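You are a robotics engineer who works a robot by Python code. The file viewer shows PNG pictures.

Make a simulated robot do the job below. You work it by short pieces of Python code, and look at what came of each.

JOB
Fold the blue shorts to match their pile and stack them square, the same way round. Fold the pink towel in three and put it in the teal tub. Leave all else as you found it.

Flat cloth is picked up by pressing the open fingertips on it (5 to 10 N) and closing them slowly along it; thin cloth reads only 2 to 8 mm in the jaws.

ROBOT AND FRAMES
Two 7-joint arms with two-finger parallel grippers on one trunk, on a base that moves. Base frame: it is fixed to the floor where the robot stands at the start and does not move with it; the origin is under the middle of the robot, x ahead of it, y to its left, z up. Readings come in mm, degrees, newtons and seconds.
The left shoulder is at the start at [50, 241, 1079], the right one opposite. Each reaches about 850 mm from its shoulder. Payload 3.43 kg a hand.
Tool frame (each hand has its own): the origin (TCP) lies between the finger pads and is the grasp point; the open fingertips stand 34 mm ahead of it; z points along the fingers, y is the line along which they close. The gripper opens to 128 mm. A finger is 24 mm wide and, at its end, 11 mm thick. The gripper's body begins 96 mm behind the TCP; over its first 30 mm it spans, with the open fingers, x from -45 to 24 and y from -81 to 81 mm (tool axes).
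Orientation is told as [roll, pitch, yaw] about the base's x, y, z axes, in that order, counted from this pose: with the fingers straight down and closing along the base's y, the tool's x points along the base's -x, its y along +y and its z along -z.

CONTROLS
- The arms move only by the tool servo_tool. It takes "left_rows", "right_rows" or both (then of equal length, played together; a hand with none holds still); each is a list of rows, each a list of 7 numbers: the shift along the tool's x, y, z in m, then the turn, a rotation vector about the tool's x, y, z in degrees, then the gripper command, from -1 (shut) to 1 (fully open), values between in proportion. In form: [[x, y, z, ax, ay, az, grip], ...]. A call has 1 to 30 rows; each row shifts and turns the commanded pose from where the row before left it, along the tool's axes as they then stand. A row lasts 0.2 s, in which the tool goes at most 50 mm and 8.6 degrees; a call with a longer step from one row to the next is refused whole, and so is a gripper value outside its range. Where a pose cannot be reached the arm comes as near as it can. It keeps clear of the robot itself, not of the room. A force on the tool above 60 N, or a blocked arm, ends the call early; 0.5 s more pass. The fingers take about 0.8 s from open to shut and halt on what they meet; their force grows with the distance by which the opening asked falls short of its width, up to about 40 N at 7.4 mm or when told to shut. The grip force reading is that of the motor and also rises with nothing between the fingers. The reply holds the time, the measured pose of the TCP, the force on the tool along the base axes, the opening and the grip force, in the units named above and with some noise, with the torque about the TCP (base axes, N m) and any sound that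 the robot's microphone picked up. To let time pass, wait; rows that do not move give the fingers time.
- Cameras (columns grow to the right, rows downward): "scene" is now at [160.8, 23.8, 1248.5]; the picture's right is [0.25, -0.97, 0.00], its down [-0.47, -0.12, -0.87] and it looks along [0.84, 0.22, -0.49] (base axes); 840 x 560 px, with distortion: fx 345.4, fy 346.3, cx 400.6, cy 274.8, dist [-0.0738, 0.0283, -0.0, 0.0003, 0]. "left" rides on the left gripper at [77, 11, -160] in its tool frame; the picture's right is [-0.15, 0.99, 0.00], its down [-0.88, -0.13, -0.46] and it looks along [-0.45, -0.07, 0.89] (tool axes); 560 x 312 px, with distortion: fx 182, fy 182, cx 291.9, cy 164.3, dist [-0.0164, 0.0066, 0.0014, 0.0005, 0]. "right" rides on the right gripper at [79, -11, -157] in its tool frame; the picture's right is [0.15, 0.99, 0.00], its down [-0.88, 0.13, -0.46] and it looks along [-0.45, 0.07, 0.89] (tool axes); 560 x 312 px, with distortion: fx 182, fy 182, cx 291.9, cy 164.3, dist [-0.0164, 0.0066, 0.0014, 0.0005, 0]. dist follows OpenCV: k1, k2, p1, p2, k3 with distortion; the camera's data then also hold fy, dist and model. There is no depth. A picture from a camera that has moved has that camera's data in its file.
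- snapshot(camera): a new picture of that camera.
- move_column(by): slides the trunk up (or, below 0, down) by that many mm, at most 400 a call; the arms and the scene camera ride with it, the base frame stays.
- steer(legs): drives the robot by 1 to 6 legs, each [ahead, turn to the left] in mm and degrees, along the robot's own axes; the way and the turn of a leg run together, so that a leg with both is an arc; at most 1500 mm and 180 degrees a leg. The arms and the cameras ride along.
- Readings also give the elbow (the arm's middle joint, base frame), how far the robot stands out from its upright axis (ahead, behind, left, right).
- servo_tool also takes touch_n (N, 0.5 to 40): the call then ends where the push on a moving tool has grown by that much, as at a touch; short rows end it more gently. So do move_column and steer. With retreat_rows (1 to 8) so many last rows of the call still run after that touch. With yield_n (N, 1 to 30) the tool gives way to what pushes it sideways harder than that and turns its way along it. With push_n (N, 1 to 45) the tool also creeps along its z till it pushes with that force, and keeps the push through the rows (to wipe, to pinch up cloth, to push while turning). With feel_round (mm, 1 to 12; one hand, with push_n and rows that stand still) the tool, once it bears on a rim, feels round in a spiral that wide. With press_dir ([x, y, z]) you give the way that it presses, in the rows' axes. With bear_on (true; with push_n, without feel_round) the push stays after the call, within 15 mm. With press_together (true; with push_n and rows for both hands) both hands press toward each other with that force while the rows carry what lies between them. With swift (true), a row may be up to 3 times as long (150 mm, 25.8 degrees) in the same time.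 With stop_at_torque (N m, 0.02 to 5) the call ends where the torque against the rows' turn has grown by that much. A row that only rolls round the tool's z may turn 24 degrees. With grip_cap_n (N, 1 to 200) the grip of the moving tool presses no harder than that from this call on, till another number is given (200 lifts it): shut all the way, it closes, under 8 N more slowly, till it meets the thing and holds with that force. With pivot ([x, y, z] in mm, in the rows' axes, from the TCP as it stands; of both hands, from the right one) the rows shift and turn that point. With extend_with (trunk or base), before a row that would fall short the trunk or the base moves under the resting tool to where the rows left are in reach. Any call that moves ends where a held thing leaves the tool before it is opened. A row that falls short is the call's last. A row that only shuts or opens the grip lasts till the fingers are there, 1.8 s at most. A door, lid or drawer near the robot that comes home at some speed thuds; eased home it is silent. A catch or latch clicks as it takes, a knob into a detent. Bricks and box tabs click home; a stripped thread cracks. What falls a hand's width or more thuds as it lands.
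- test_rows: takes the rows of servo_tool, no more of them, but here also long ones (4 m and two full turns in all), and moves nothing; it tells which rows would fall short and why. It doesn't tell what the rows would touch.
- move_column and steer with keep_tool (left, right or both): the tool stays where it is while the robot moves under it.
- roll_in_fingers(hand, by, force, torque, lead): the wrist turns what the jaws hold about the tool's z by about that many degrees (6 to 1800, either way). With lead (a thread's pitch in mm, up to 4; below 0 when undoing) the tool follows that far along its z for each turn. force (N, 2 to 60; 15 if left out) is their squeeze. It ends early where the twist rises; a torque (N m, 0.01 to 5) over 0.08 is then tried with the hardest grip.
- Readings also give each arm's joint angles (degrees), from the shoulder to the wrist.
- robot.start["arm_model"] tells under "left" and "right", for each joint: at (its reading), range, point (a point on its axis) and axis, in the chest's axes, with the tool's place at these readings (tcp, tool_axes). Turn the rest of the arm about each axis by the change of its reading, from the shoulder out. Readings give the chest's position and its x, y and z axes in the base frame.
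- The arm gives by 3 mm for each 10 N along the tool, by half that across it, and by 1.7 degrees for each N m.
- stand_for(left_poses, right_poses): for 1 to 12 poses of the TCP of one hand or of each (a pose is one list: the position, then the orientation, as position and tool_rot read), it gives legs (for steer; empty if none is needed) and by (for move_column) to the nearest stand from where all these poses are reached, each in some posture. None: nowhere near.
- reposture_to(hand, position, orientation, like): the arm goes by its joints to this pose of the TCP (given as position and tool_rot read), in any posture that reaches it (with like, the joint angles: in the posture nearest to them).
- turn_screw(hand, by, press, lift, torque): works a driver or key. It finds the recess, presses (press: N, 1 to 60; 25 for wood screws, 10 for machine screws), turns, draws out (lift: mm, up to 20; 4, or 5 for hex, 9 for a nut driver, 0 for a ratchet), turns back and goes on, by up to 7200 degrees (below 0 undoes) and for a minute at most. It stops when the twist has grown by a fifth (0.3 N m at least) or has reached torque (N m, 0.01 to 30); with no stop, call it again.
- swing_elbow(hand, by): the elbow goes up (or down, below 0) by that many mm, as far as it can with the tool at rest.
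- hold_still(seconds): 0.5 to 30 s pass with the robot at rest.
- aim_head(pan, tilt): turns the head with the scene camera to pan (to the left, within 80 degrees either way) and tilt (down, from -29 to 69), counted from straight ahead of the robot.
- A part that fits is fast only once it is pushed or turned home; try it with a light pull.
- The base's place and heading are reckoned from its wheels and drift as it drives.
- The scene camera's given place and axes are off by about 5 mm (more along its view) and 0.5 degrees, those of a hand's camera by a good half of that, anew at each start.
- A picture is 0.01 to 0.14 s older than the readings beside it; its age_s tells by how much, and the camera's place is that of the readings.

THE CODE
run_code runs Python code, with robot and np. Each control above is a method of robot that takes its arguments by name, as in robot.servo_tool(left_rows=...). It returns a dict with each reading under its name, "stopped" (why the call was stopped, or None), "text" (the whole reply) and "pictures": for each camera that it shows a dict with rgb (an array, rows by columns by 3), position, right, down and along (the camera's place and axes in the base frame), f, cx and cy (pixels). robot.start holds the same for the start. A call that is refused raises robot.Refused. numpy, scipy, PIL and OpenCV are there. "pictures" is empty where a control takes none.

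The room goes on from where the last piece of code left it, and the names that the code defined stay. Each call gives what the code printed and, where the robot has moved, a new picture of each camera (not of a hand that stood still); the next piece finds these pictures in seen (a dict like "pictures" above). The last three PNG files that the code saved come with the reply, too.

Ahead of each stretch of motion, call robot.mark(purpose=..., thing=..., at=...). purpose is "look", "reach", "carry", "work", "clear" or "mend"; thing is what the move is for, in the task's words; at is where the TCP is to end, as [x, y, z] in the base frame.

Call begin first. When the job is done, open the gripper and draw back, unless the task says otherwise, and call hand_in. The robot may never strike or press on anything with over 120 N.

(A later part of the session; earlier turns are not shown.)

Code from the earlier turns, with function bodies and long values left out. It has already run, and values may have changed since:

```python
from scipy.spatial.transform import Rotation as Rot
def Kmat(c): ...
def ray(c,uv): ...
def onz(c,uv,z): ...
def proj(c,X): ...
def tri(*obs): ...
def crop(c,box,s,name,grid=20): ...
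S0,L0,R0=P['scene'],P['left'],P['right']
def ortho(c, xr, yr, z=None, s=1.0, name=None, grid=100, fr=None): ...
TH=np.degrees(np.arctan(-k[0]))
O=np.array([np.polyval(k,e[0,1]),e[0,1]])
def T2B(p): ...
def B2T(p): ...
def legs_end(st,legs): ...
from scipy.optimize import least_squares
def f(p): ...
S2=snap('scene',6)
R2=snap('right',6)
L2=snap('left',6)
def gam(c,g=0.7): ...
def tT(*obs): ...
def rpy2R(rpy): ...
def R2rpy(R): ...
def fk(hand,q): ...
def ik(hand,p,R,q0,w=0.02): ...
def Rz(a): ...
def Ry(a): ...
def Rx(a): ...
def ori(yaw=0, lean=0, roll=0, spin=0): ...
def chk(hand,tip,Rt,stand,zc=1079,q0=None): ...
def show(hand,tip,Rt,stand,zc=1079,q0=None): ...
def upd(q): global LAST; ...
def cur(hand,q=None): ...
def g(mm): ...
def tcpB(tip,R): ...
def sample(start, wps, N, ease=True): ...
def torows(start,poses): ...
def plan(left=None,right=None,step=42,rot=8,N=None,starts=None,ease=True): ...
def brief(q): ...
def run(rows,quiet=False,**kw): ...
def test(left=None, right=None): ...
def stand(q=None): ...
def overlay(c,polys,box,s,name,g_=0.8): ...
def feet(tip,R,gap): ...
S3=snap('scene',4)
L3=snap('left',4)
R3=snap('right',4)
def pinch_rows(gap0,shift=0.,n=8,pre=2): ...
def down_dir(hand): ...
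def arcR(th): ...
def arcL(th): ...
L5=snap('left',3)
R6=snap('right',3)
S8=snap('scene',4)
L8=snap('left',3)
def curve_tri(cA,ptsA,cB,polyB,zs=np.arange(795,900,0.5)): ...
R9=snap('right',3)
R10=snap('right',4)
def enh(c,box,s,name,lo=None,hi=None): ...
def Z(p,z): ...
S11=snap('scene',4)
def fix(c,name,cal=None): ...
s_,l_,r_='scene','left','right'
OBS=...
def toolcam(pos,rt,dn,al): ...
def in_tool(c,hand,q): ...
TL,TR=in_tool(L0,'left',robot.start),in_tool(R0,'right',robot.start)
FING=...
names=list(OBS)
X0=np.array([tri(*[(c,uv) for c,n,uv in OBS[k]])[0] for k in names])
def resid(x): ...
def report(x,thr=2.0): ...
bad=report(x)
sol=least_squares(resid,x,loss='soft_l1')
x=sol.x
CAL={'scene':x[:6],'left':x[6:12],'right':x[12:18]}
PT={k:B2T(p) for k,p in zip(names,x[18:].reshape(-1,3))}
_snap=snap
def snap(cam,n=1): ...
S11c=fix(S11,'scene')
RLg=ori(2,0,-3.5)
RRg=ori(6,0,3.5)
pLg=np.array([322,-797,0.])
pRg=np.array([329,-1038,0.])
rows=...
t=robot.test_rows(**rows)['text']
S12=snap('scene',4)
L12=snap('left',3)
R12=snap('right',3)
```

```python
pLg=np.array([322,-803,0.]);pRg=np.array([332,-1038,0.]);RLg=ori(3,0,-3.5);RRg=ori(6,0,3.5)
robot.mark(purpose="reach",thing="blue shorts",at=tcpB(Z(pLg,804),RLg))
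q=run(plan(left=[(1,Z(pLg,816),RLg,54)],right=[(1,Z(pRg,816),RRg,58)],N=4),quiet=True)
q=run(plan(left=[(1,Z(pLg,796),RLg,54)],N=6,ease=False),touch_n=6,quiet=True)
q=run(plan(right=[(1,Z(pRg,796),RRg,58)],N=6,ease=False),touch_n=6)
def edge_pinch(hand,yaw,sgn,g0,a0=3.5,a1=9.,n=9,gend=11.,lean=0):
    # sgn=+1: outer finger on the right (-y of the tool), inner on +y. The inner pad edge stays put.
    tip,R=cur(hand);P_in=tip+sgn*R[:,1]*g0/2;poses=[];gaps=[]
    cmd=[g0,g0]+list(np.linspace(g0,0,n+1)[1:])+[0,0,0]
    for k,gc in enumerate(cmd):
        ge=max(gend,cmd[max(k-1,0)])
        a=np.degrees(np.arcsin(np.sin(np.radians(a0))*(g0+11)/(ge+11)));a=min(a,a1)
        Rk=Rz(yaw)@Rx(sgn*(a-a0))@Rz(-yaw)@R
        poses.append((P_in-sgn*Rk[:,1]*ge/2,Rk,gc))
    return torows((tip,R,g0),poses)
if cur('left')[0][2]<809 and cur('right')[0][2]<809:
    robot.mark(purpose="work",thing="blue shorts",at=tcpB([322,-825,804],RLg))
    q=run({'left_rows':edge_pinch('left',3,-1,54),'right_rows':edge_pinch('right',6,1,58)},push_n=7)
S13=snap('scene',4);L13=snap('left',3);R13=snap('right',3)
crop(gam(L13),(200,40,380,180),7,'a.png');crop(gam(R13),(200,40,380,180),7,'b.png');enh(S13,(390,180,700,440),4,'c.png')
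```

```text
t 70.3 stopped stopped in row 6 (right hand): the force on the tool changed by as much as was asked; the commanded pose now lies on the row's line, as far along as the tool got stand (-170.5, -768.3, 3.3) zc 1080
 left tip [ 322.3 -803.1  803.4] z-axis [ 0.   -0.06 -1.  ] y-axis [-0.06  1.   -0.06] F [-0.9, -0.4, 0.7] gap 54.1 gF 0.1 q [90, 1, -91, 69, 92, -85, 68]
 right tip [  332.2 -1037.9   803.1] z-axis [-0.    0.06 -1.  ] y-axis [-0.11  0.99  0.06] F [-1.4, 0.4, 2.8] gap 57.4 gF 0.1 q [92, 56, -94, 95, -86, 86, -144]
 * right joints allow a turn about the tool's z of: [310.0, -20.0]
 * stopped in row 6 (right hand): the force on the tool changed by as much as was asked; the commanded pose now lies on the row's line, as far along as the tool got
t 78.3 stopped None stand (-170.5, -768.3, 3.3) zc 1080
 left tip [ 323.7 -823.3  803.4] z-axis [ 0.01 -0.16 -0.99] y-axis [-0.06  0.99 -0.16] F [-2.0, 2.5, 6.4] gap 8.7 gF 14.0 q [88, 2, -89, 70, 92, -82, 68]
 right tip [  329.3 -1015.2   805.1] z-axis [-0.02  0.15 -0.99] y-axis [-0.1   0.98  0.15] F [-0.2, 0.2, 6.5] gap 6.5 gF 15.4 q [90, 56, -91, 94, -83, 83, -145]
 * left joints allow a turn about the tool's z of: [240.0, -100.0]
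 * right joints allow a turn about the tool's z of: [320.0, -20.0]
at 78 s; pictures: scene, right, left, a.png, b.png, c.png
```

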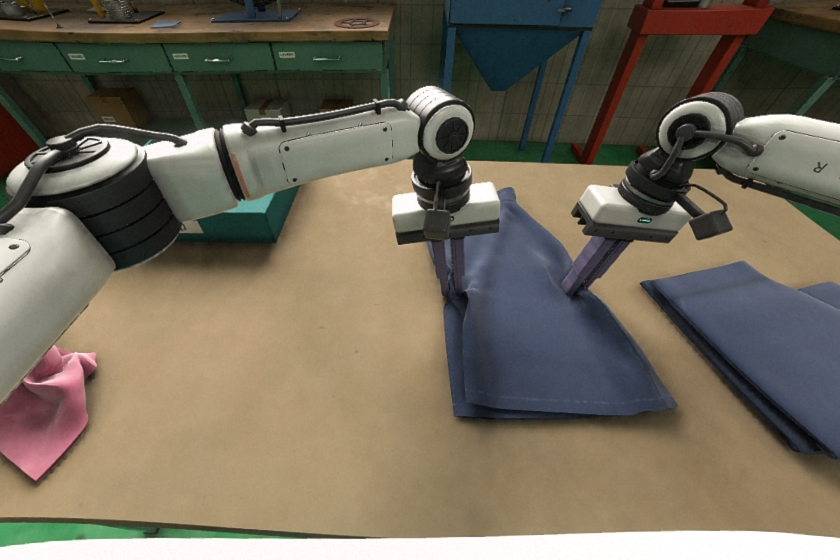

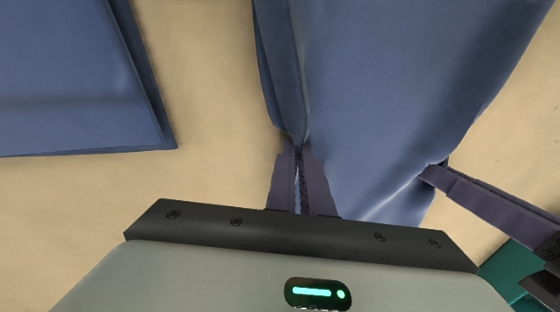

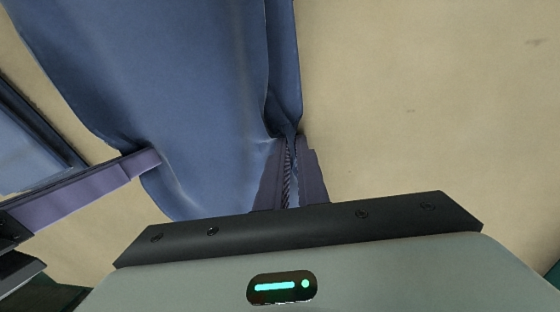

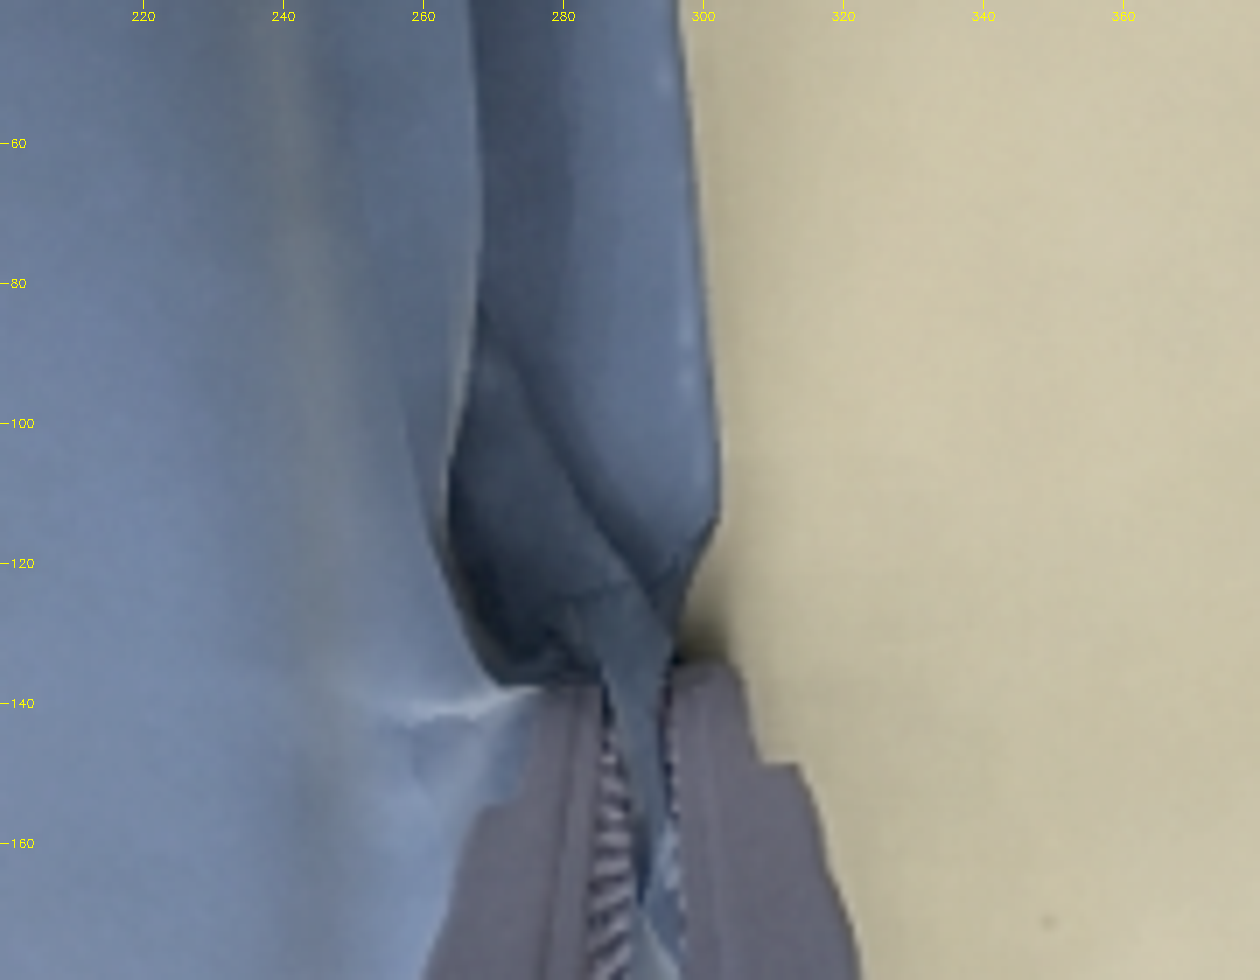

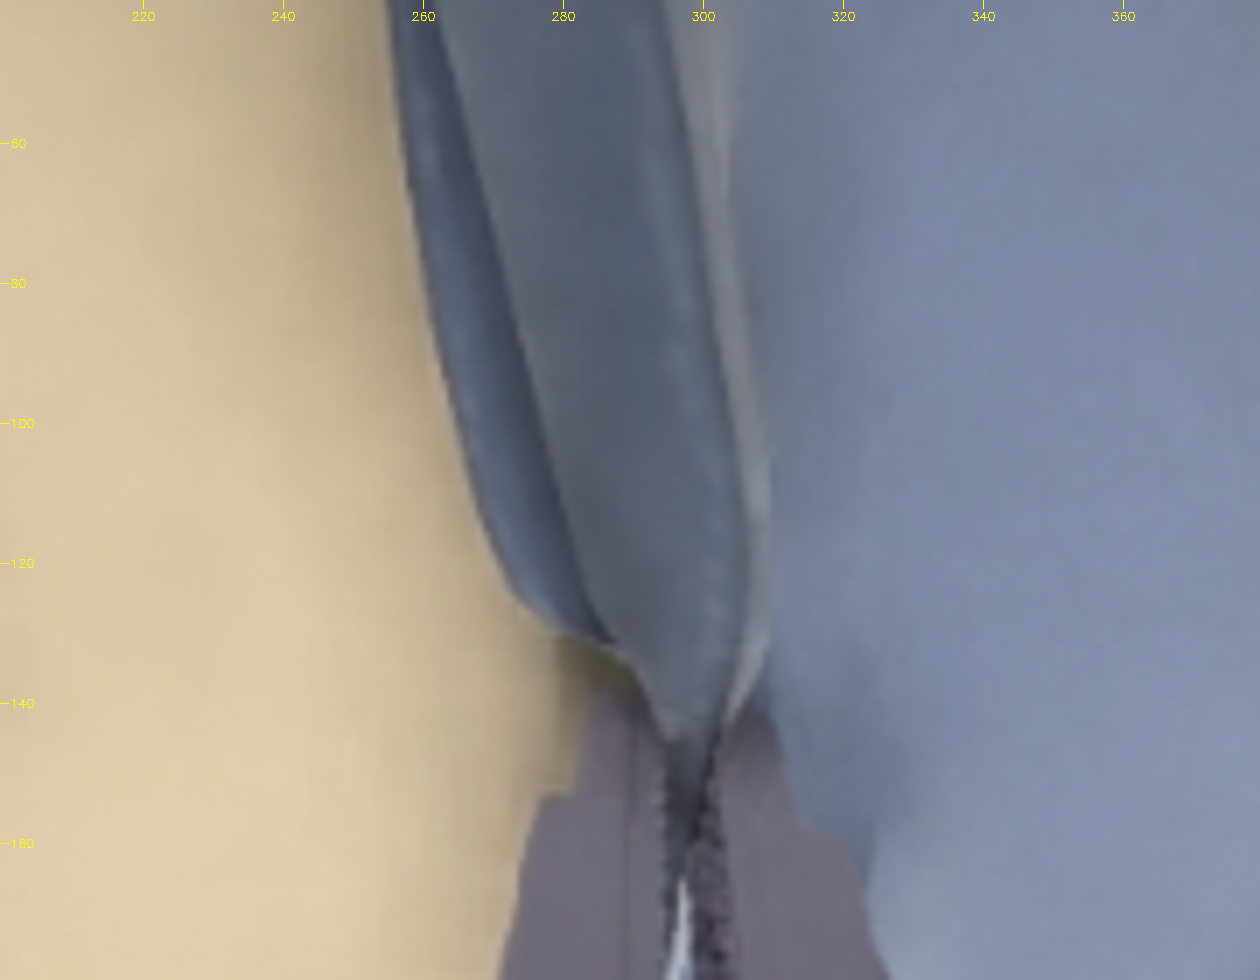

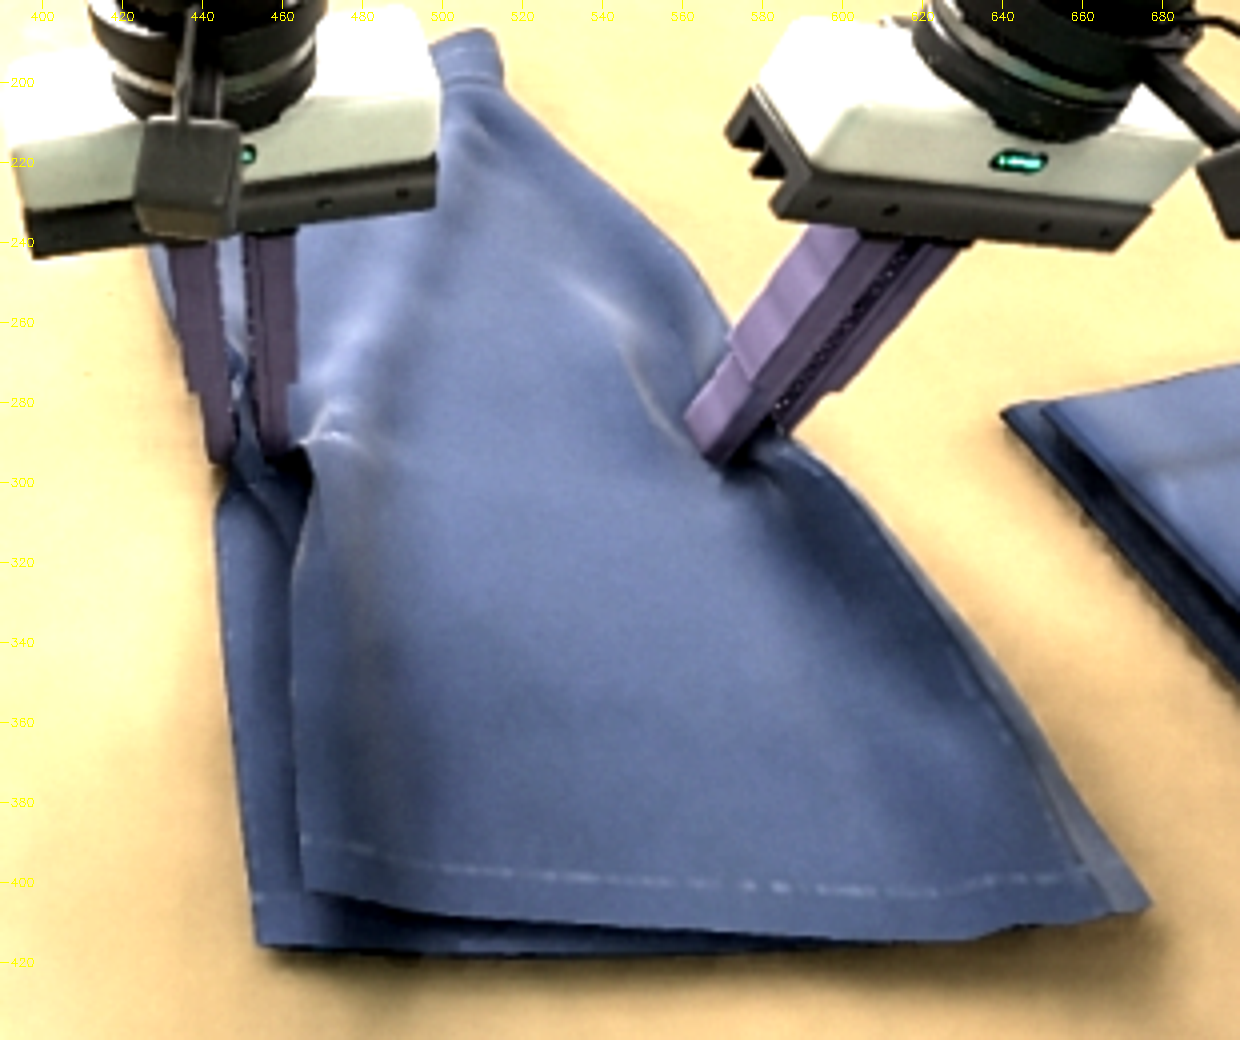

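```python
gl,_=cur('left');gr,_=cur('right');print(np.linalg.norm(gl-gr))
robot.mark(purpose="work",thing="blue shorts",at=tcpB([323,-820,880],ori(3,0,-14)))
q=run(plan(left=[(1,[323,-821,880],ori(3,3,-14),0)],right=[(1,[331,-1018,880],ori(5,3,14),0)],N=6))
S14=snap('scene',3);L14=snap('left',3);R14=snap('right',3)
crop(gam(L14),(60,0,420,220),4,'a.png');crop(gam(R14),(160,0,520,220),4,'b.png');enh(S14,(390,150,700,440),4,'c.png')
```

```text
191.9631316167647
t 80.0 stopped None stand (-170.5, -768.3, 3.3) zc 1080
 left tip [ 323.  -821.9  875.8] z-axis [ 0.06 -0.24 -0.97] y-axis [-0.05  0.97 -0.24] F [-0.9, -0.6, -2.7] gap 6.5 gF 5.4 q [93, 7, -83, 78, 93, -83, 71]
 right tip [  330.8 -1017.4   876.5] z-axis [ 0.03  0.24 -0.97] y-axis [-0.09  0.97  0.24] F [-0.9, 1.2, 0.8] gap 3.8 gF 40.3 q [95, 60, -86, 95, -77, 88, -145]
 * left joints allow a turn about the tool's z of: [240.0, -100.0]
 * right joints allow a turn about the tool's z of: [320.0, -20.0]
at 80 s; pictures: scene, right, left, a.png, b.png, c.png
```

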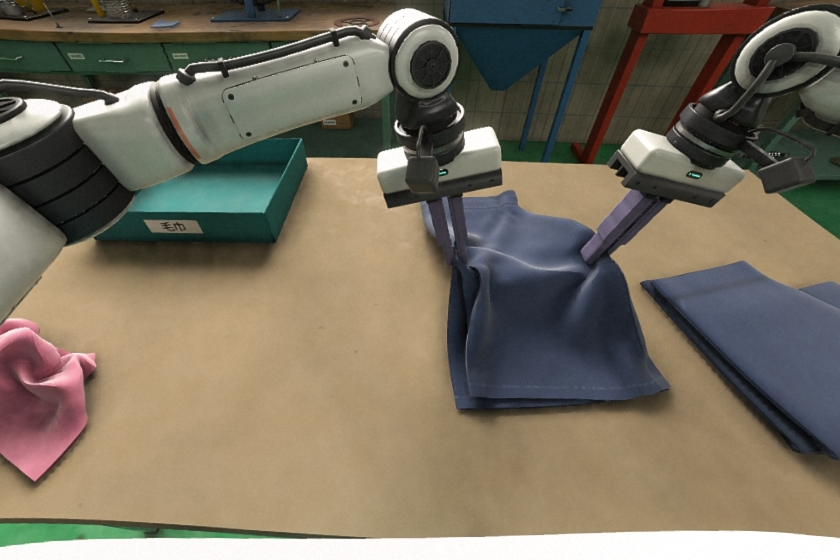

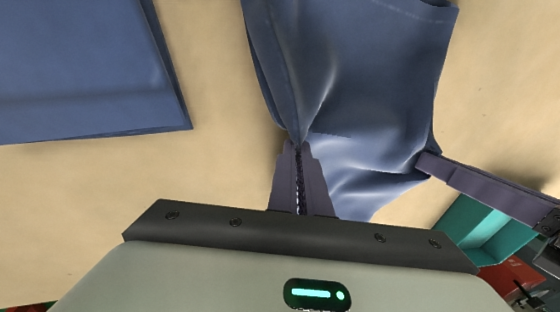

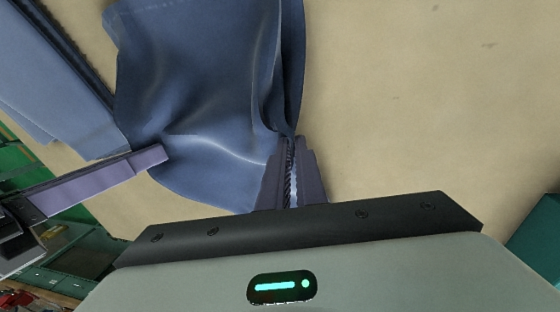

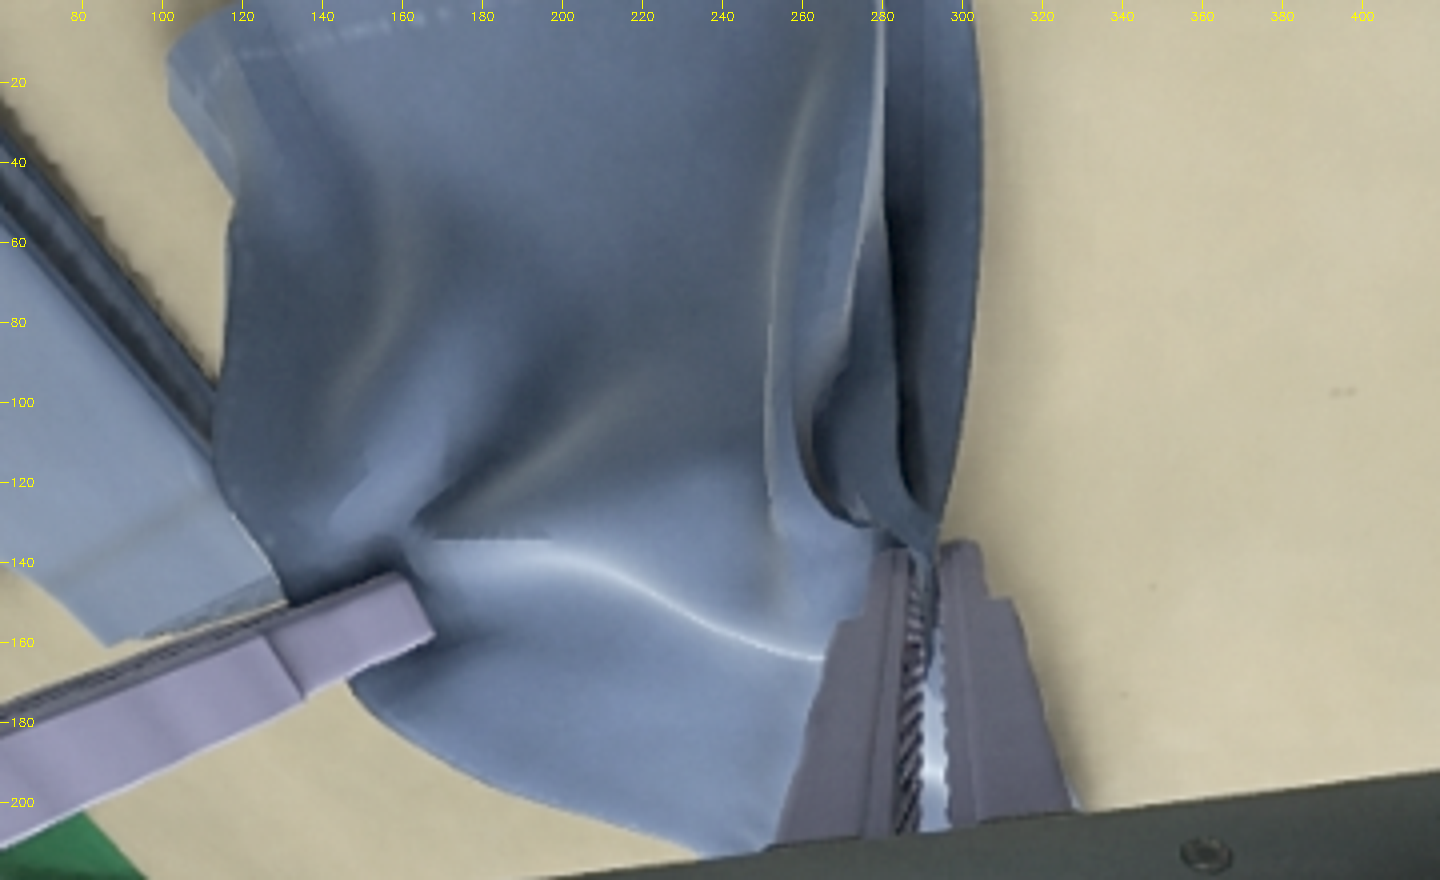

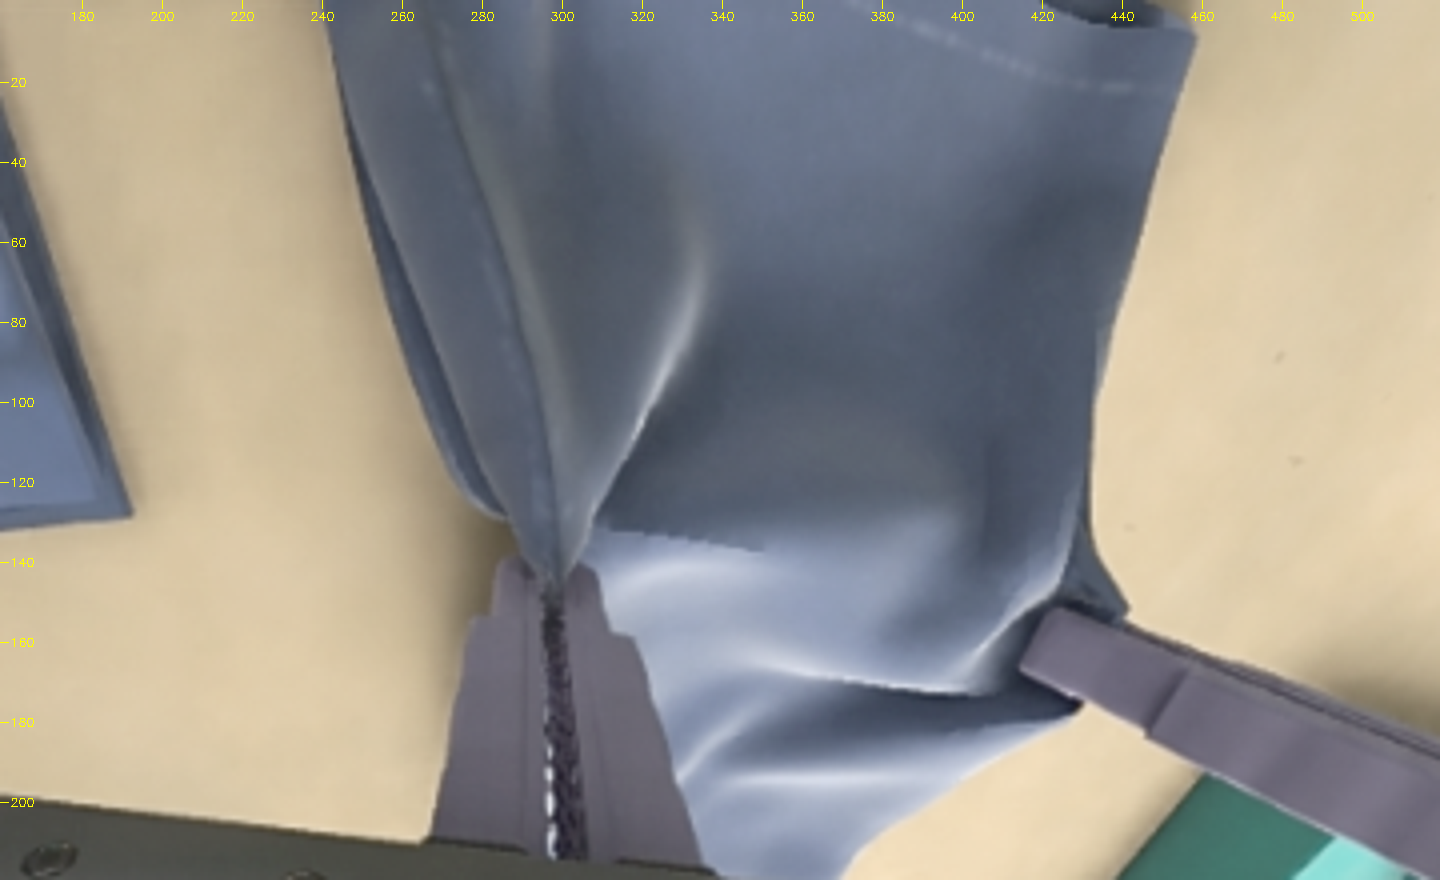

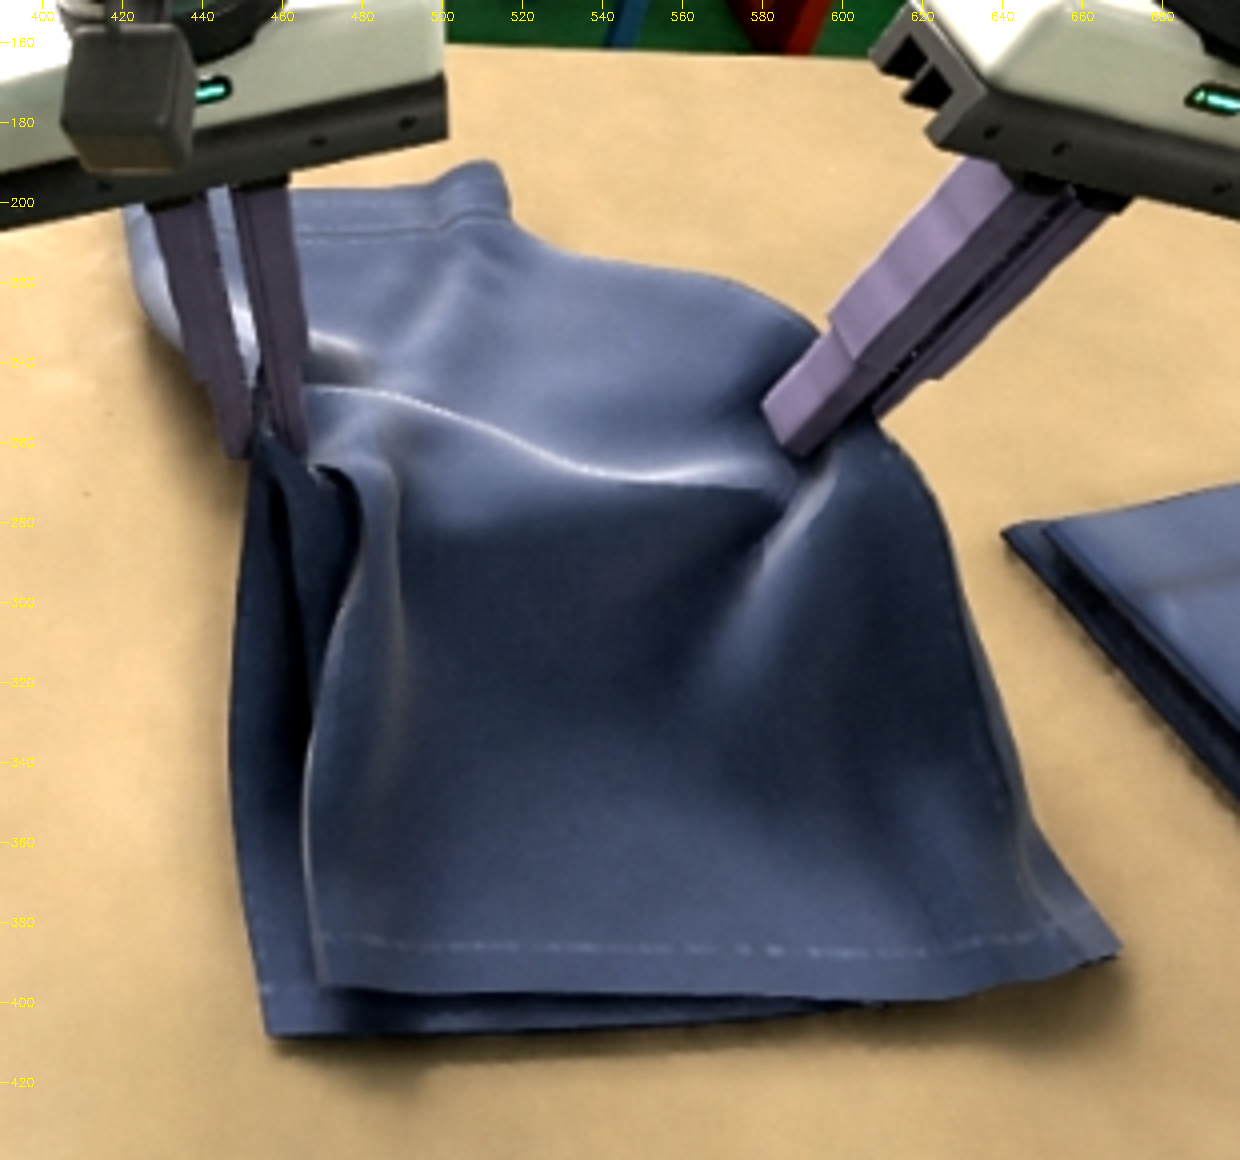

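```python
q=upd(robot.hold_still(seconds=0.5));brief(q)
test([([315,-818,1000],ori(3,14,-20)),([290,-818,1125],ori(3,28,-22))],[([324,-1022,1000],ori(3,14,20)),([300,-1022,1125],ori(3,28,22))])
for st_ in ((-230,-1310,8),(-230,-1340,12),(-250,-1370,16)):
    a=np.array([np.cos(np.radians(16)),np.sin(np.radians(16))]);b=np.array([-a[1],a[0]]);mid=np.array([121,-1343])
    for along,z,lean in ((300,1060,25),(130,960,35),(15,850,48)):
        for hand,sg in (('left',1),('right',-1)):
            p=mid+a*along+b*sg*102
            show(hand,[round(p[0]),round(p[1]),z],ori(16,lean,-sg*20),st_,1080)
```

```text
t 80.7 stopped None stand (-170.5, -768.3, 3.3) zc 1080
 left tip [ 322.8 -822.5  875.6] z-axis [ 0.06 -0.24 -0.97] y-axis [-0.05  0.97 -0.24] F [-0.8, -0.6, -2.8] gap 6.5 gF 5.1 q [93, 7, -83, 78, 93, -83, 71]
 right tip [  330.9 -1017.8   876.2] z-axis [ 0.03  0.24 -0.97] y-axis [-0.09  0.97  0.24] F [-1.3, 0.8, 0.3] gap 3.8 gF 40.5 q [95, 60, -86, 95, -77, 88, -145]
every row is in reach
left [381, -1162, 1060] st (-230, -1310, 8) err 0.0 q [109.  23. -81.  74.  90. -82.  66.] elb [325. 346. 100.] wr [501. 129. 210.] d 510
right [437, -1358, 1060] st (-230, -1310, 8) err 0.0 q [ 104.   29.  -72.   62.  -86.   86. -148.] elb [ 321. -374.   72.] wr [ 552. -239.  210.] d 545
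left [218, -1209, 960] st (-230, -1310, 8) err 0.0 q [ 98.  32. -79. 129.  66. -90. 111.] elb [321. 387.  44.] wr [294.  91.  88.] d 299
right [274, -1405, 960] st (-230, -1310, 8) err 0.0 q [  91.   65.  -72.  127.  -98.   70. -116.] elb [ 200. -513.    8.] wr [ 343. -261.   88.] d 307
left [107, -1241, 850] st (-230, -1310, 8) err 14.9 q [  92.    2. -108.  143.   40. -114.  156.] elb [360. 231.   4.] wr [141.  37. -63.] d 232
right [164, -1437, 850] st (-230, -1310, 8) err 73.8 q [  90.   87. -111.  143. -139.   35. -105.] elb [  85. -550.   -7.] wr [ 257. -313.  -76.] d 232
left [381, -1162, 1060] st (-230, -1340, 12) err 0.0 q [109.  21. -81.  70.  91. -81.  60.] elb [330. 332. 100.] wr [515. 123. 210.] d 524
right [437, -1358, 1060] st (-230, -1340, 12) err 0.0 q [ 104.   32.  -72.   66.  -87.   86. -143.] elb [ 314. -388.   71.] wr [ 541. -248.  210.] d 534
left [218, -1209, 960] st (-230, -1340, 12) err 0.0 q [ 97.  34. -79. 128.  67. -86. 105.] elb [316. 396.  39.] wr [306. 100.  88.] d 305
right [274, -1405, 960] st (-230, -1340, 12) err 0.0 q [  91.   65.  -72.  130. -101.   72. -110.] elb [ 199. -514.   10.] wr [ 330. -255.   88.] d 294
left [107, -1241, 850] st (-230, -1340, 12) err 26.0 q [  85.    8. -105.  143.   32. -114.  143.] elb [358. 265. -34.] wr [155.  45. -65.] d 232
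right [164, -1437, 850] st (-230, -1340, 12) err 89.1 q [  89.   83. -110.  143. -144.   40.  -96.] elb [ 108. -546.   -8.] wr [ 261. -297.  -79.] d 232
left [381, -1162, 1060] st (-250, -1370, 16) err 0.0 q [109.  13. -81.  56.  94. -79.  49.] elb [339. 294. 101.] wr [550. 110. 210.] d 558
right [437, -1358, 1060] st (-250, -1370, 16) err 0.0 q [ 104.   32.  -73.   63.  -88.   86. -143.] elb [ 314. -388.   73.] wr [ 550. -261.  210.] d 542
left [218, -1209, 960] st (-250, -1370, 16) err 0.0 q [ 97.  34. -79. 121.  67. -81.  96.] elb [317. 397.  35.] wr [339. 101.  88.] d 333
right [274, -1405, 960] st (-250, -1370, 16) err 0.0 q [  91.   64.  -72.  128. -103.   74. -107.] elb [ 204. -511.   10.] wr [ 339. -254.   88.] d 303
left [107, -1241, 850] st (-250, -1370, 16) err 20.4 q [  85.   18. -103.  143.   28. -103.  132.] elb [349. 320. -33.] wr [189.  67. -63.] d 232
right [164, -1437, 850] st (-250, -1370, 16) err 84.1 q [  88.   74. -107.  143. -148.   51.  -84.] elb [ 152. -535.   -9.] wr [ 269. -265.  -71.] d 232
at 81 s; pictures: scene
```

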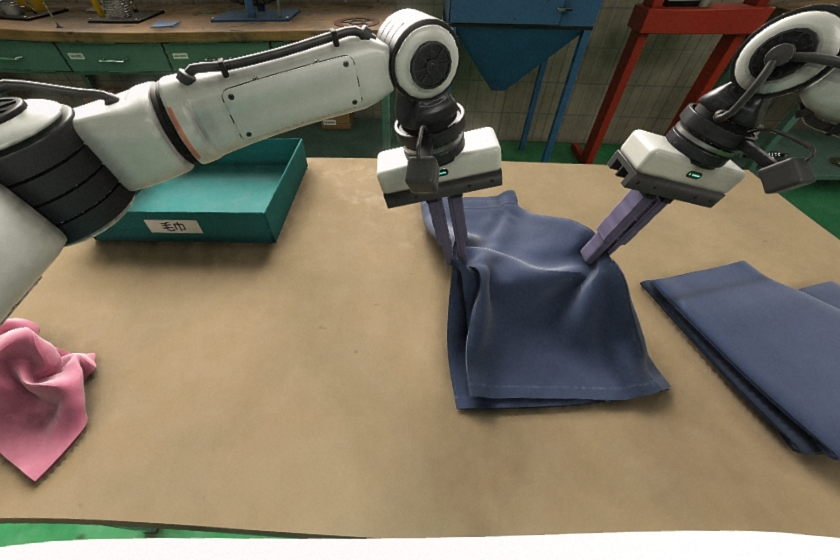

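```python
robot.mark(purpose="carry",thing="blue shorts",at=tcpB([330,-818,1125],ori(3,25,-20)))
q=run({'left_rows':[[0,0,0,0,0,0,g(3.4)],[0,0,0,0,0,0,-1]]})
if q['left_grasp_force']>4 and q['left_finger_gap']>2:
    q=run(plan(left=[(1,[325,-818,1010],ori(3,22,-20),0)],right=[(1,[335,-1021,1010],ori(3,22,20),0)],step=26),quiet=True)
    q=upd(robot.move_column(by=120));brief(q)
S15=snap('scene',3);L15=snap('left',3);R15=snap('right',3)
enh(S15,(380,120,720,460),3,'c.png')
```

```text
t 81.7 stopped None stand (-170.5, -768.3, 3.3) zc 1080
 left tip [ 322.9 -822.7  875.3] z-axis [ 0.06 -0.24 -0.97] y-axis [-0.05  0.97 -0.24] F [-0.5, -0.7, -2.7] gap 4.0 gF 28.2 q [93, 7, -83, 78, 93, -83, 71]
 right tip [  330.9 -1017.8   876.1] z-axis [ 0.03  0.24 -0.97] y-axis [-0.09  0.97  0.24] F [-1.2, 1.0, 0.1] gap 3.8 gF 39.9 q [95, 60, -86, 95, -77, 88, -145]
 * left joints allow a turn about the tool's z of: [240.0, -100.0]
t 85.7 stopped None stand (-170.4, -768.4, 3.3) zc 1200
 left tip [ 325.6 -818.3 1128.4] z-axis [ 0.39 -0.3  -0.87] y-axis [-0.05  0.94 -0.34] F [-2.0, -1.0, -4.1] gap 4.0 gF 28.0 q [106, 14, -79, 94, 87, -82, 87]
 right tip [  335.4 -1021.5  1128.6] z-axis [ 0.36  0.34 -0.87] y-axis [-0.05  0.94  0.35] F [-0.8, 1.3, -3.1] gap 3.8 gF 39.5 q [106, 70, -78, 107, -76, 84, -136]
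at 87 s; pictures: scene, right, left, c.png
```

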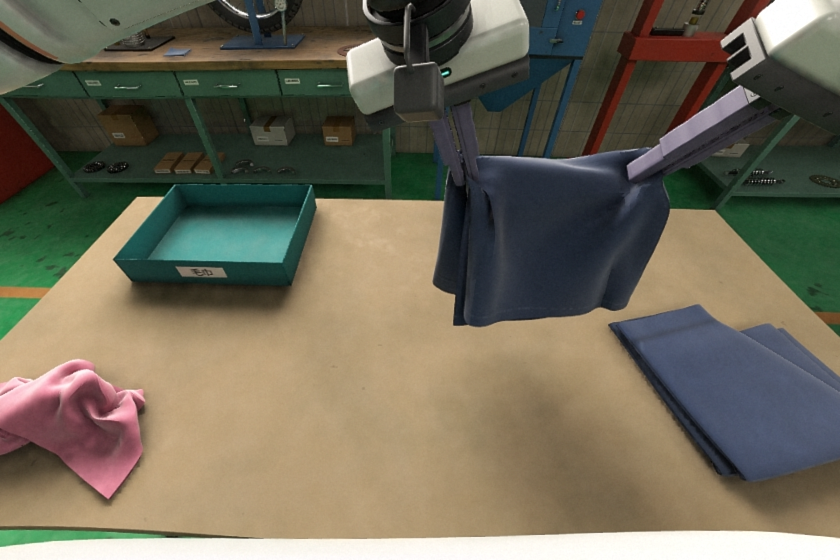

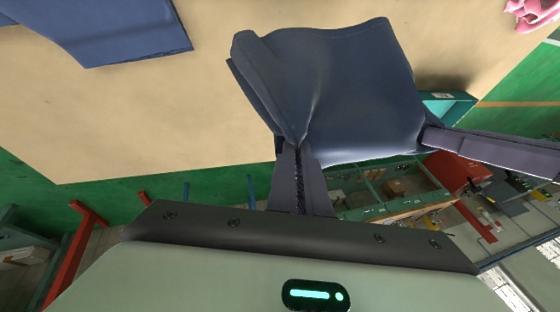

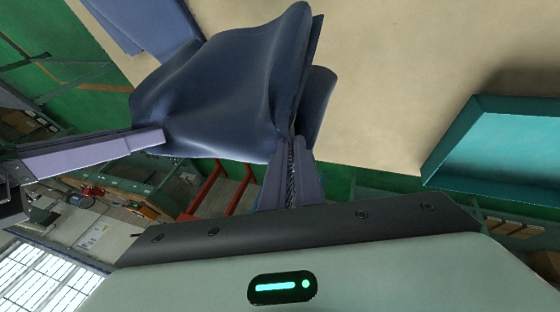

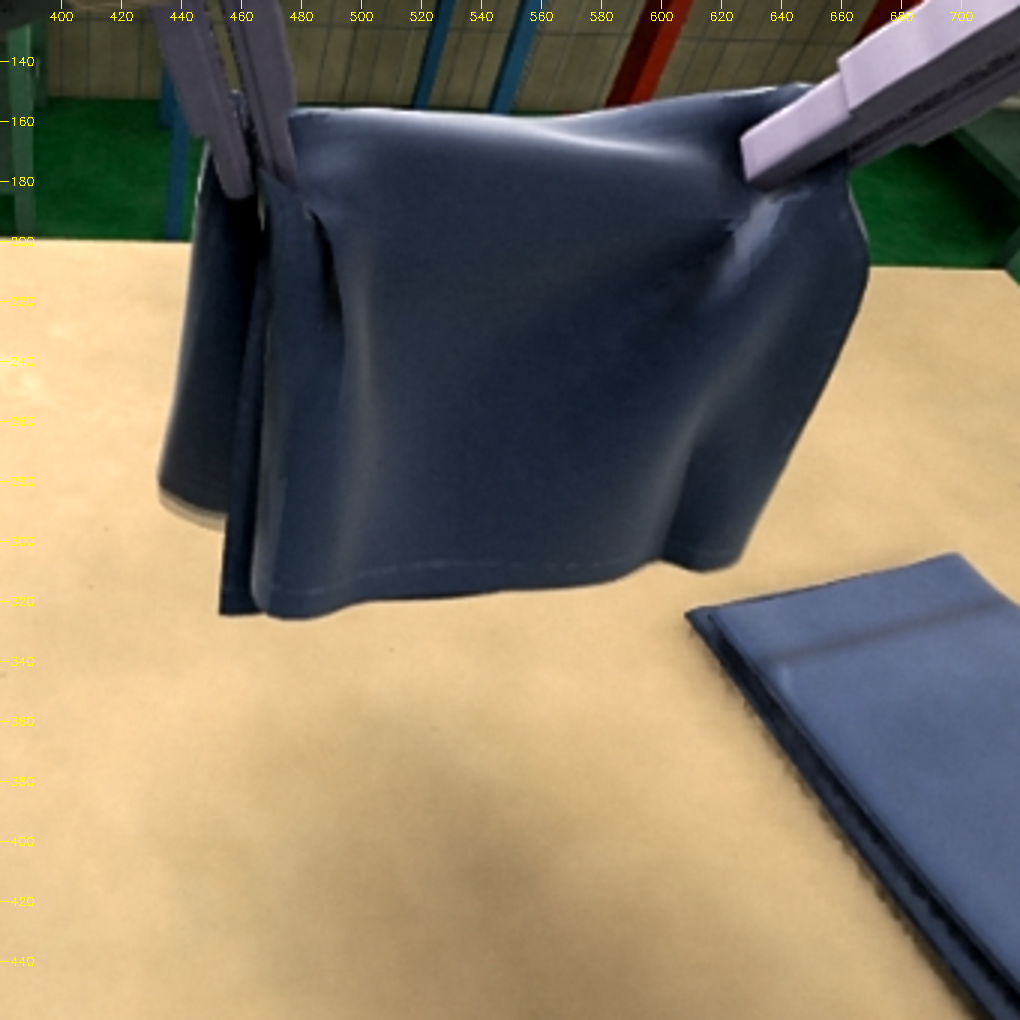

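```python
crop(gam(L15,0.6),(120,0,360,220),5,'a.png');crop(gam(R15,0.6),(210,0,470,190),5,'b.png')
print('hem low-left',tT((S15,(453,324)),(L15,(324,15))))
print('waist left',tT((S15,(433,284)),(L15,(337,77))))
print('hem top-left',tT((S15,(470,326)),(L15,(303,1)),(R15,(384,17))))
print('hem right',tT((S15,(620,309)),(R15,(240,31))))
a_=np.array([np.cos(np.radians(16)),np.sin(np.radians(16))]);b_=np.array([-a_[1],a_[0]]);mid=np.array([121,-1343])
for st_ in ((-300,-1400,12),(-320,-1400,12)):
    for along,z,lean in ((390,1075,46),(300,1030,44),(130,940,42),(15,850,45)):
        for hand,sg in (('left',1),('right',-1)):
            p=mid+a_*along+b_*sg*102
            show(hand,[round(p[0]),round(p[1]),z],ori(16,lean,-sg*20),st_,1200)
```

```text
hem low-left (array([ 245., -820.,  945.]), [0.6, 0.6])
waist left (array([ 349., -796.,  908.]), [1.1, 1.1])
hem top-left (array([ 227., -842.,  967.]), [3.6, 3.1, 1.0])
hem right (array([  272., -1059.,   956.]), [0.2, 0.2])
left [468, -1137, 1075] st (-300, -1400, 12) err 0.0 q [ 96.  16. -91.  51.  72. -49.  56.] elb [352. 305.  29.] wr [608. 148.  51.] d 568
right [524, -1334, 1075] st (-300, -1400, 12) err 0.0 q [  92.   14.  -81.   41. -100.   48. -148.] elb [ 355. -299.   14.] wr [ 630. -184.   51.] d 585
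left [381, -1162, 1030] st (-300, -1400, 12) err 0.0 q [ 90.  29. -87.  83.  56. -57.  75.] elb [331. 374.  -1.] wr [524. 144.  13.] d 484
right [437, -1358, 1030] st (-300, -1400, 12) err 0.0 q [  85.   32.  -80.   78. -116.   53. -125.] elb [ 323. -389.  -20.] wr [ 547. -191.   13.] d 500
left [218, -1209, 940] st (-300, -1400, 12) err 0.0 q [ 75.  40. -87. 121.  34. -71.  99.] elb [290. 427. -65.] wr [361. 135. -71.] d 337
right [274, -1405, 940] st (-300, -1400, 12) err 0.0 q [  69.   52.  -79.  119. -138.   58. -101.] elb [ 245. -472.  -72.] wr [ 385. -205.  -71.] d 344
left [107, -1241, 850] st (-300, -1400, 12) err 0.0 q [  60.   39. -103.  133.    3.  -82.  117.] elb [ 269.  419. -131.] wr [ 236.  123. -171.] d 279
right [164, -1437, 850] st (-300, -1400, 12) err 10.3 q [  -8.   26.  -18.  134. -163.   68. -143.] elb [  30. -370. -282.] wr [ 266. -222. -168.] d 274
left [468, -1137, 1075] st (-320, -1400, 12) err 0.0 q [ 96.  10. -92.  39.  78. -47.  48.] elb [357. 275.  30.] wr [627. 144.  51.] d 588
right [524, -1334, 1075] st (-320, -1400, 12) err 0.1 q [  93.    7.  -81.   25.  -92.   48. -159.] elb [ 360. -260.   19.] wr [ 650. -188.   51.] d 604
left [381, -1162, 1030] st (-320, -1400, 12) err 0.0 q [ 90.  26. -88.  76.  59. -55.  72.] elb [337. 359.   2.] wr [543. 140.  13.] d 504
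right [437, -1358, 1030] st (-320, -1400, 12) err 0.0 q [  86.   30.  -80.   71. -113.   51. -130.] elb [ 329. -377.  -17.] wr [ 567. -196.   13.] d 519
left [218, -1209, 940] st (-320, -1400, 12) err 0.0 q [ 75.  39. -87. 116.  35. -69.  98.] elb [296. 419. -63.] wr [381. 131. -71.] d 356
right [274, -1405, 940] st (-320, -1400, 12) err 0.0 q [  69.   50.  -79.  115. -136.   56. -104.] elb [ 250. -468.  -71.] wr [ 405. -209.  -71.] d 363
left [107, -1241, 850] st (-320, -1400, 12) err 0.0 q [  61.   38. -101.  130.    5.  -80.  116.] elb [ 272.  416. -128.] wr [ 256.  119. -171.] d 294
right [164, -1437, 850] st (-320, -1400, 12) err 4.7 q [  -2.   32.  -24.  131. -163.   66. -135.] elb [  61. -397. -268.] wr [ 283. -220. -169.] d 288
at 87 s; pictures: a.png, b.png
```

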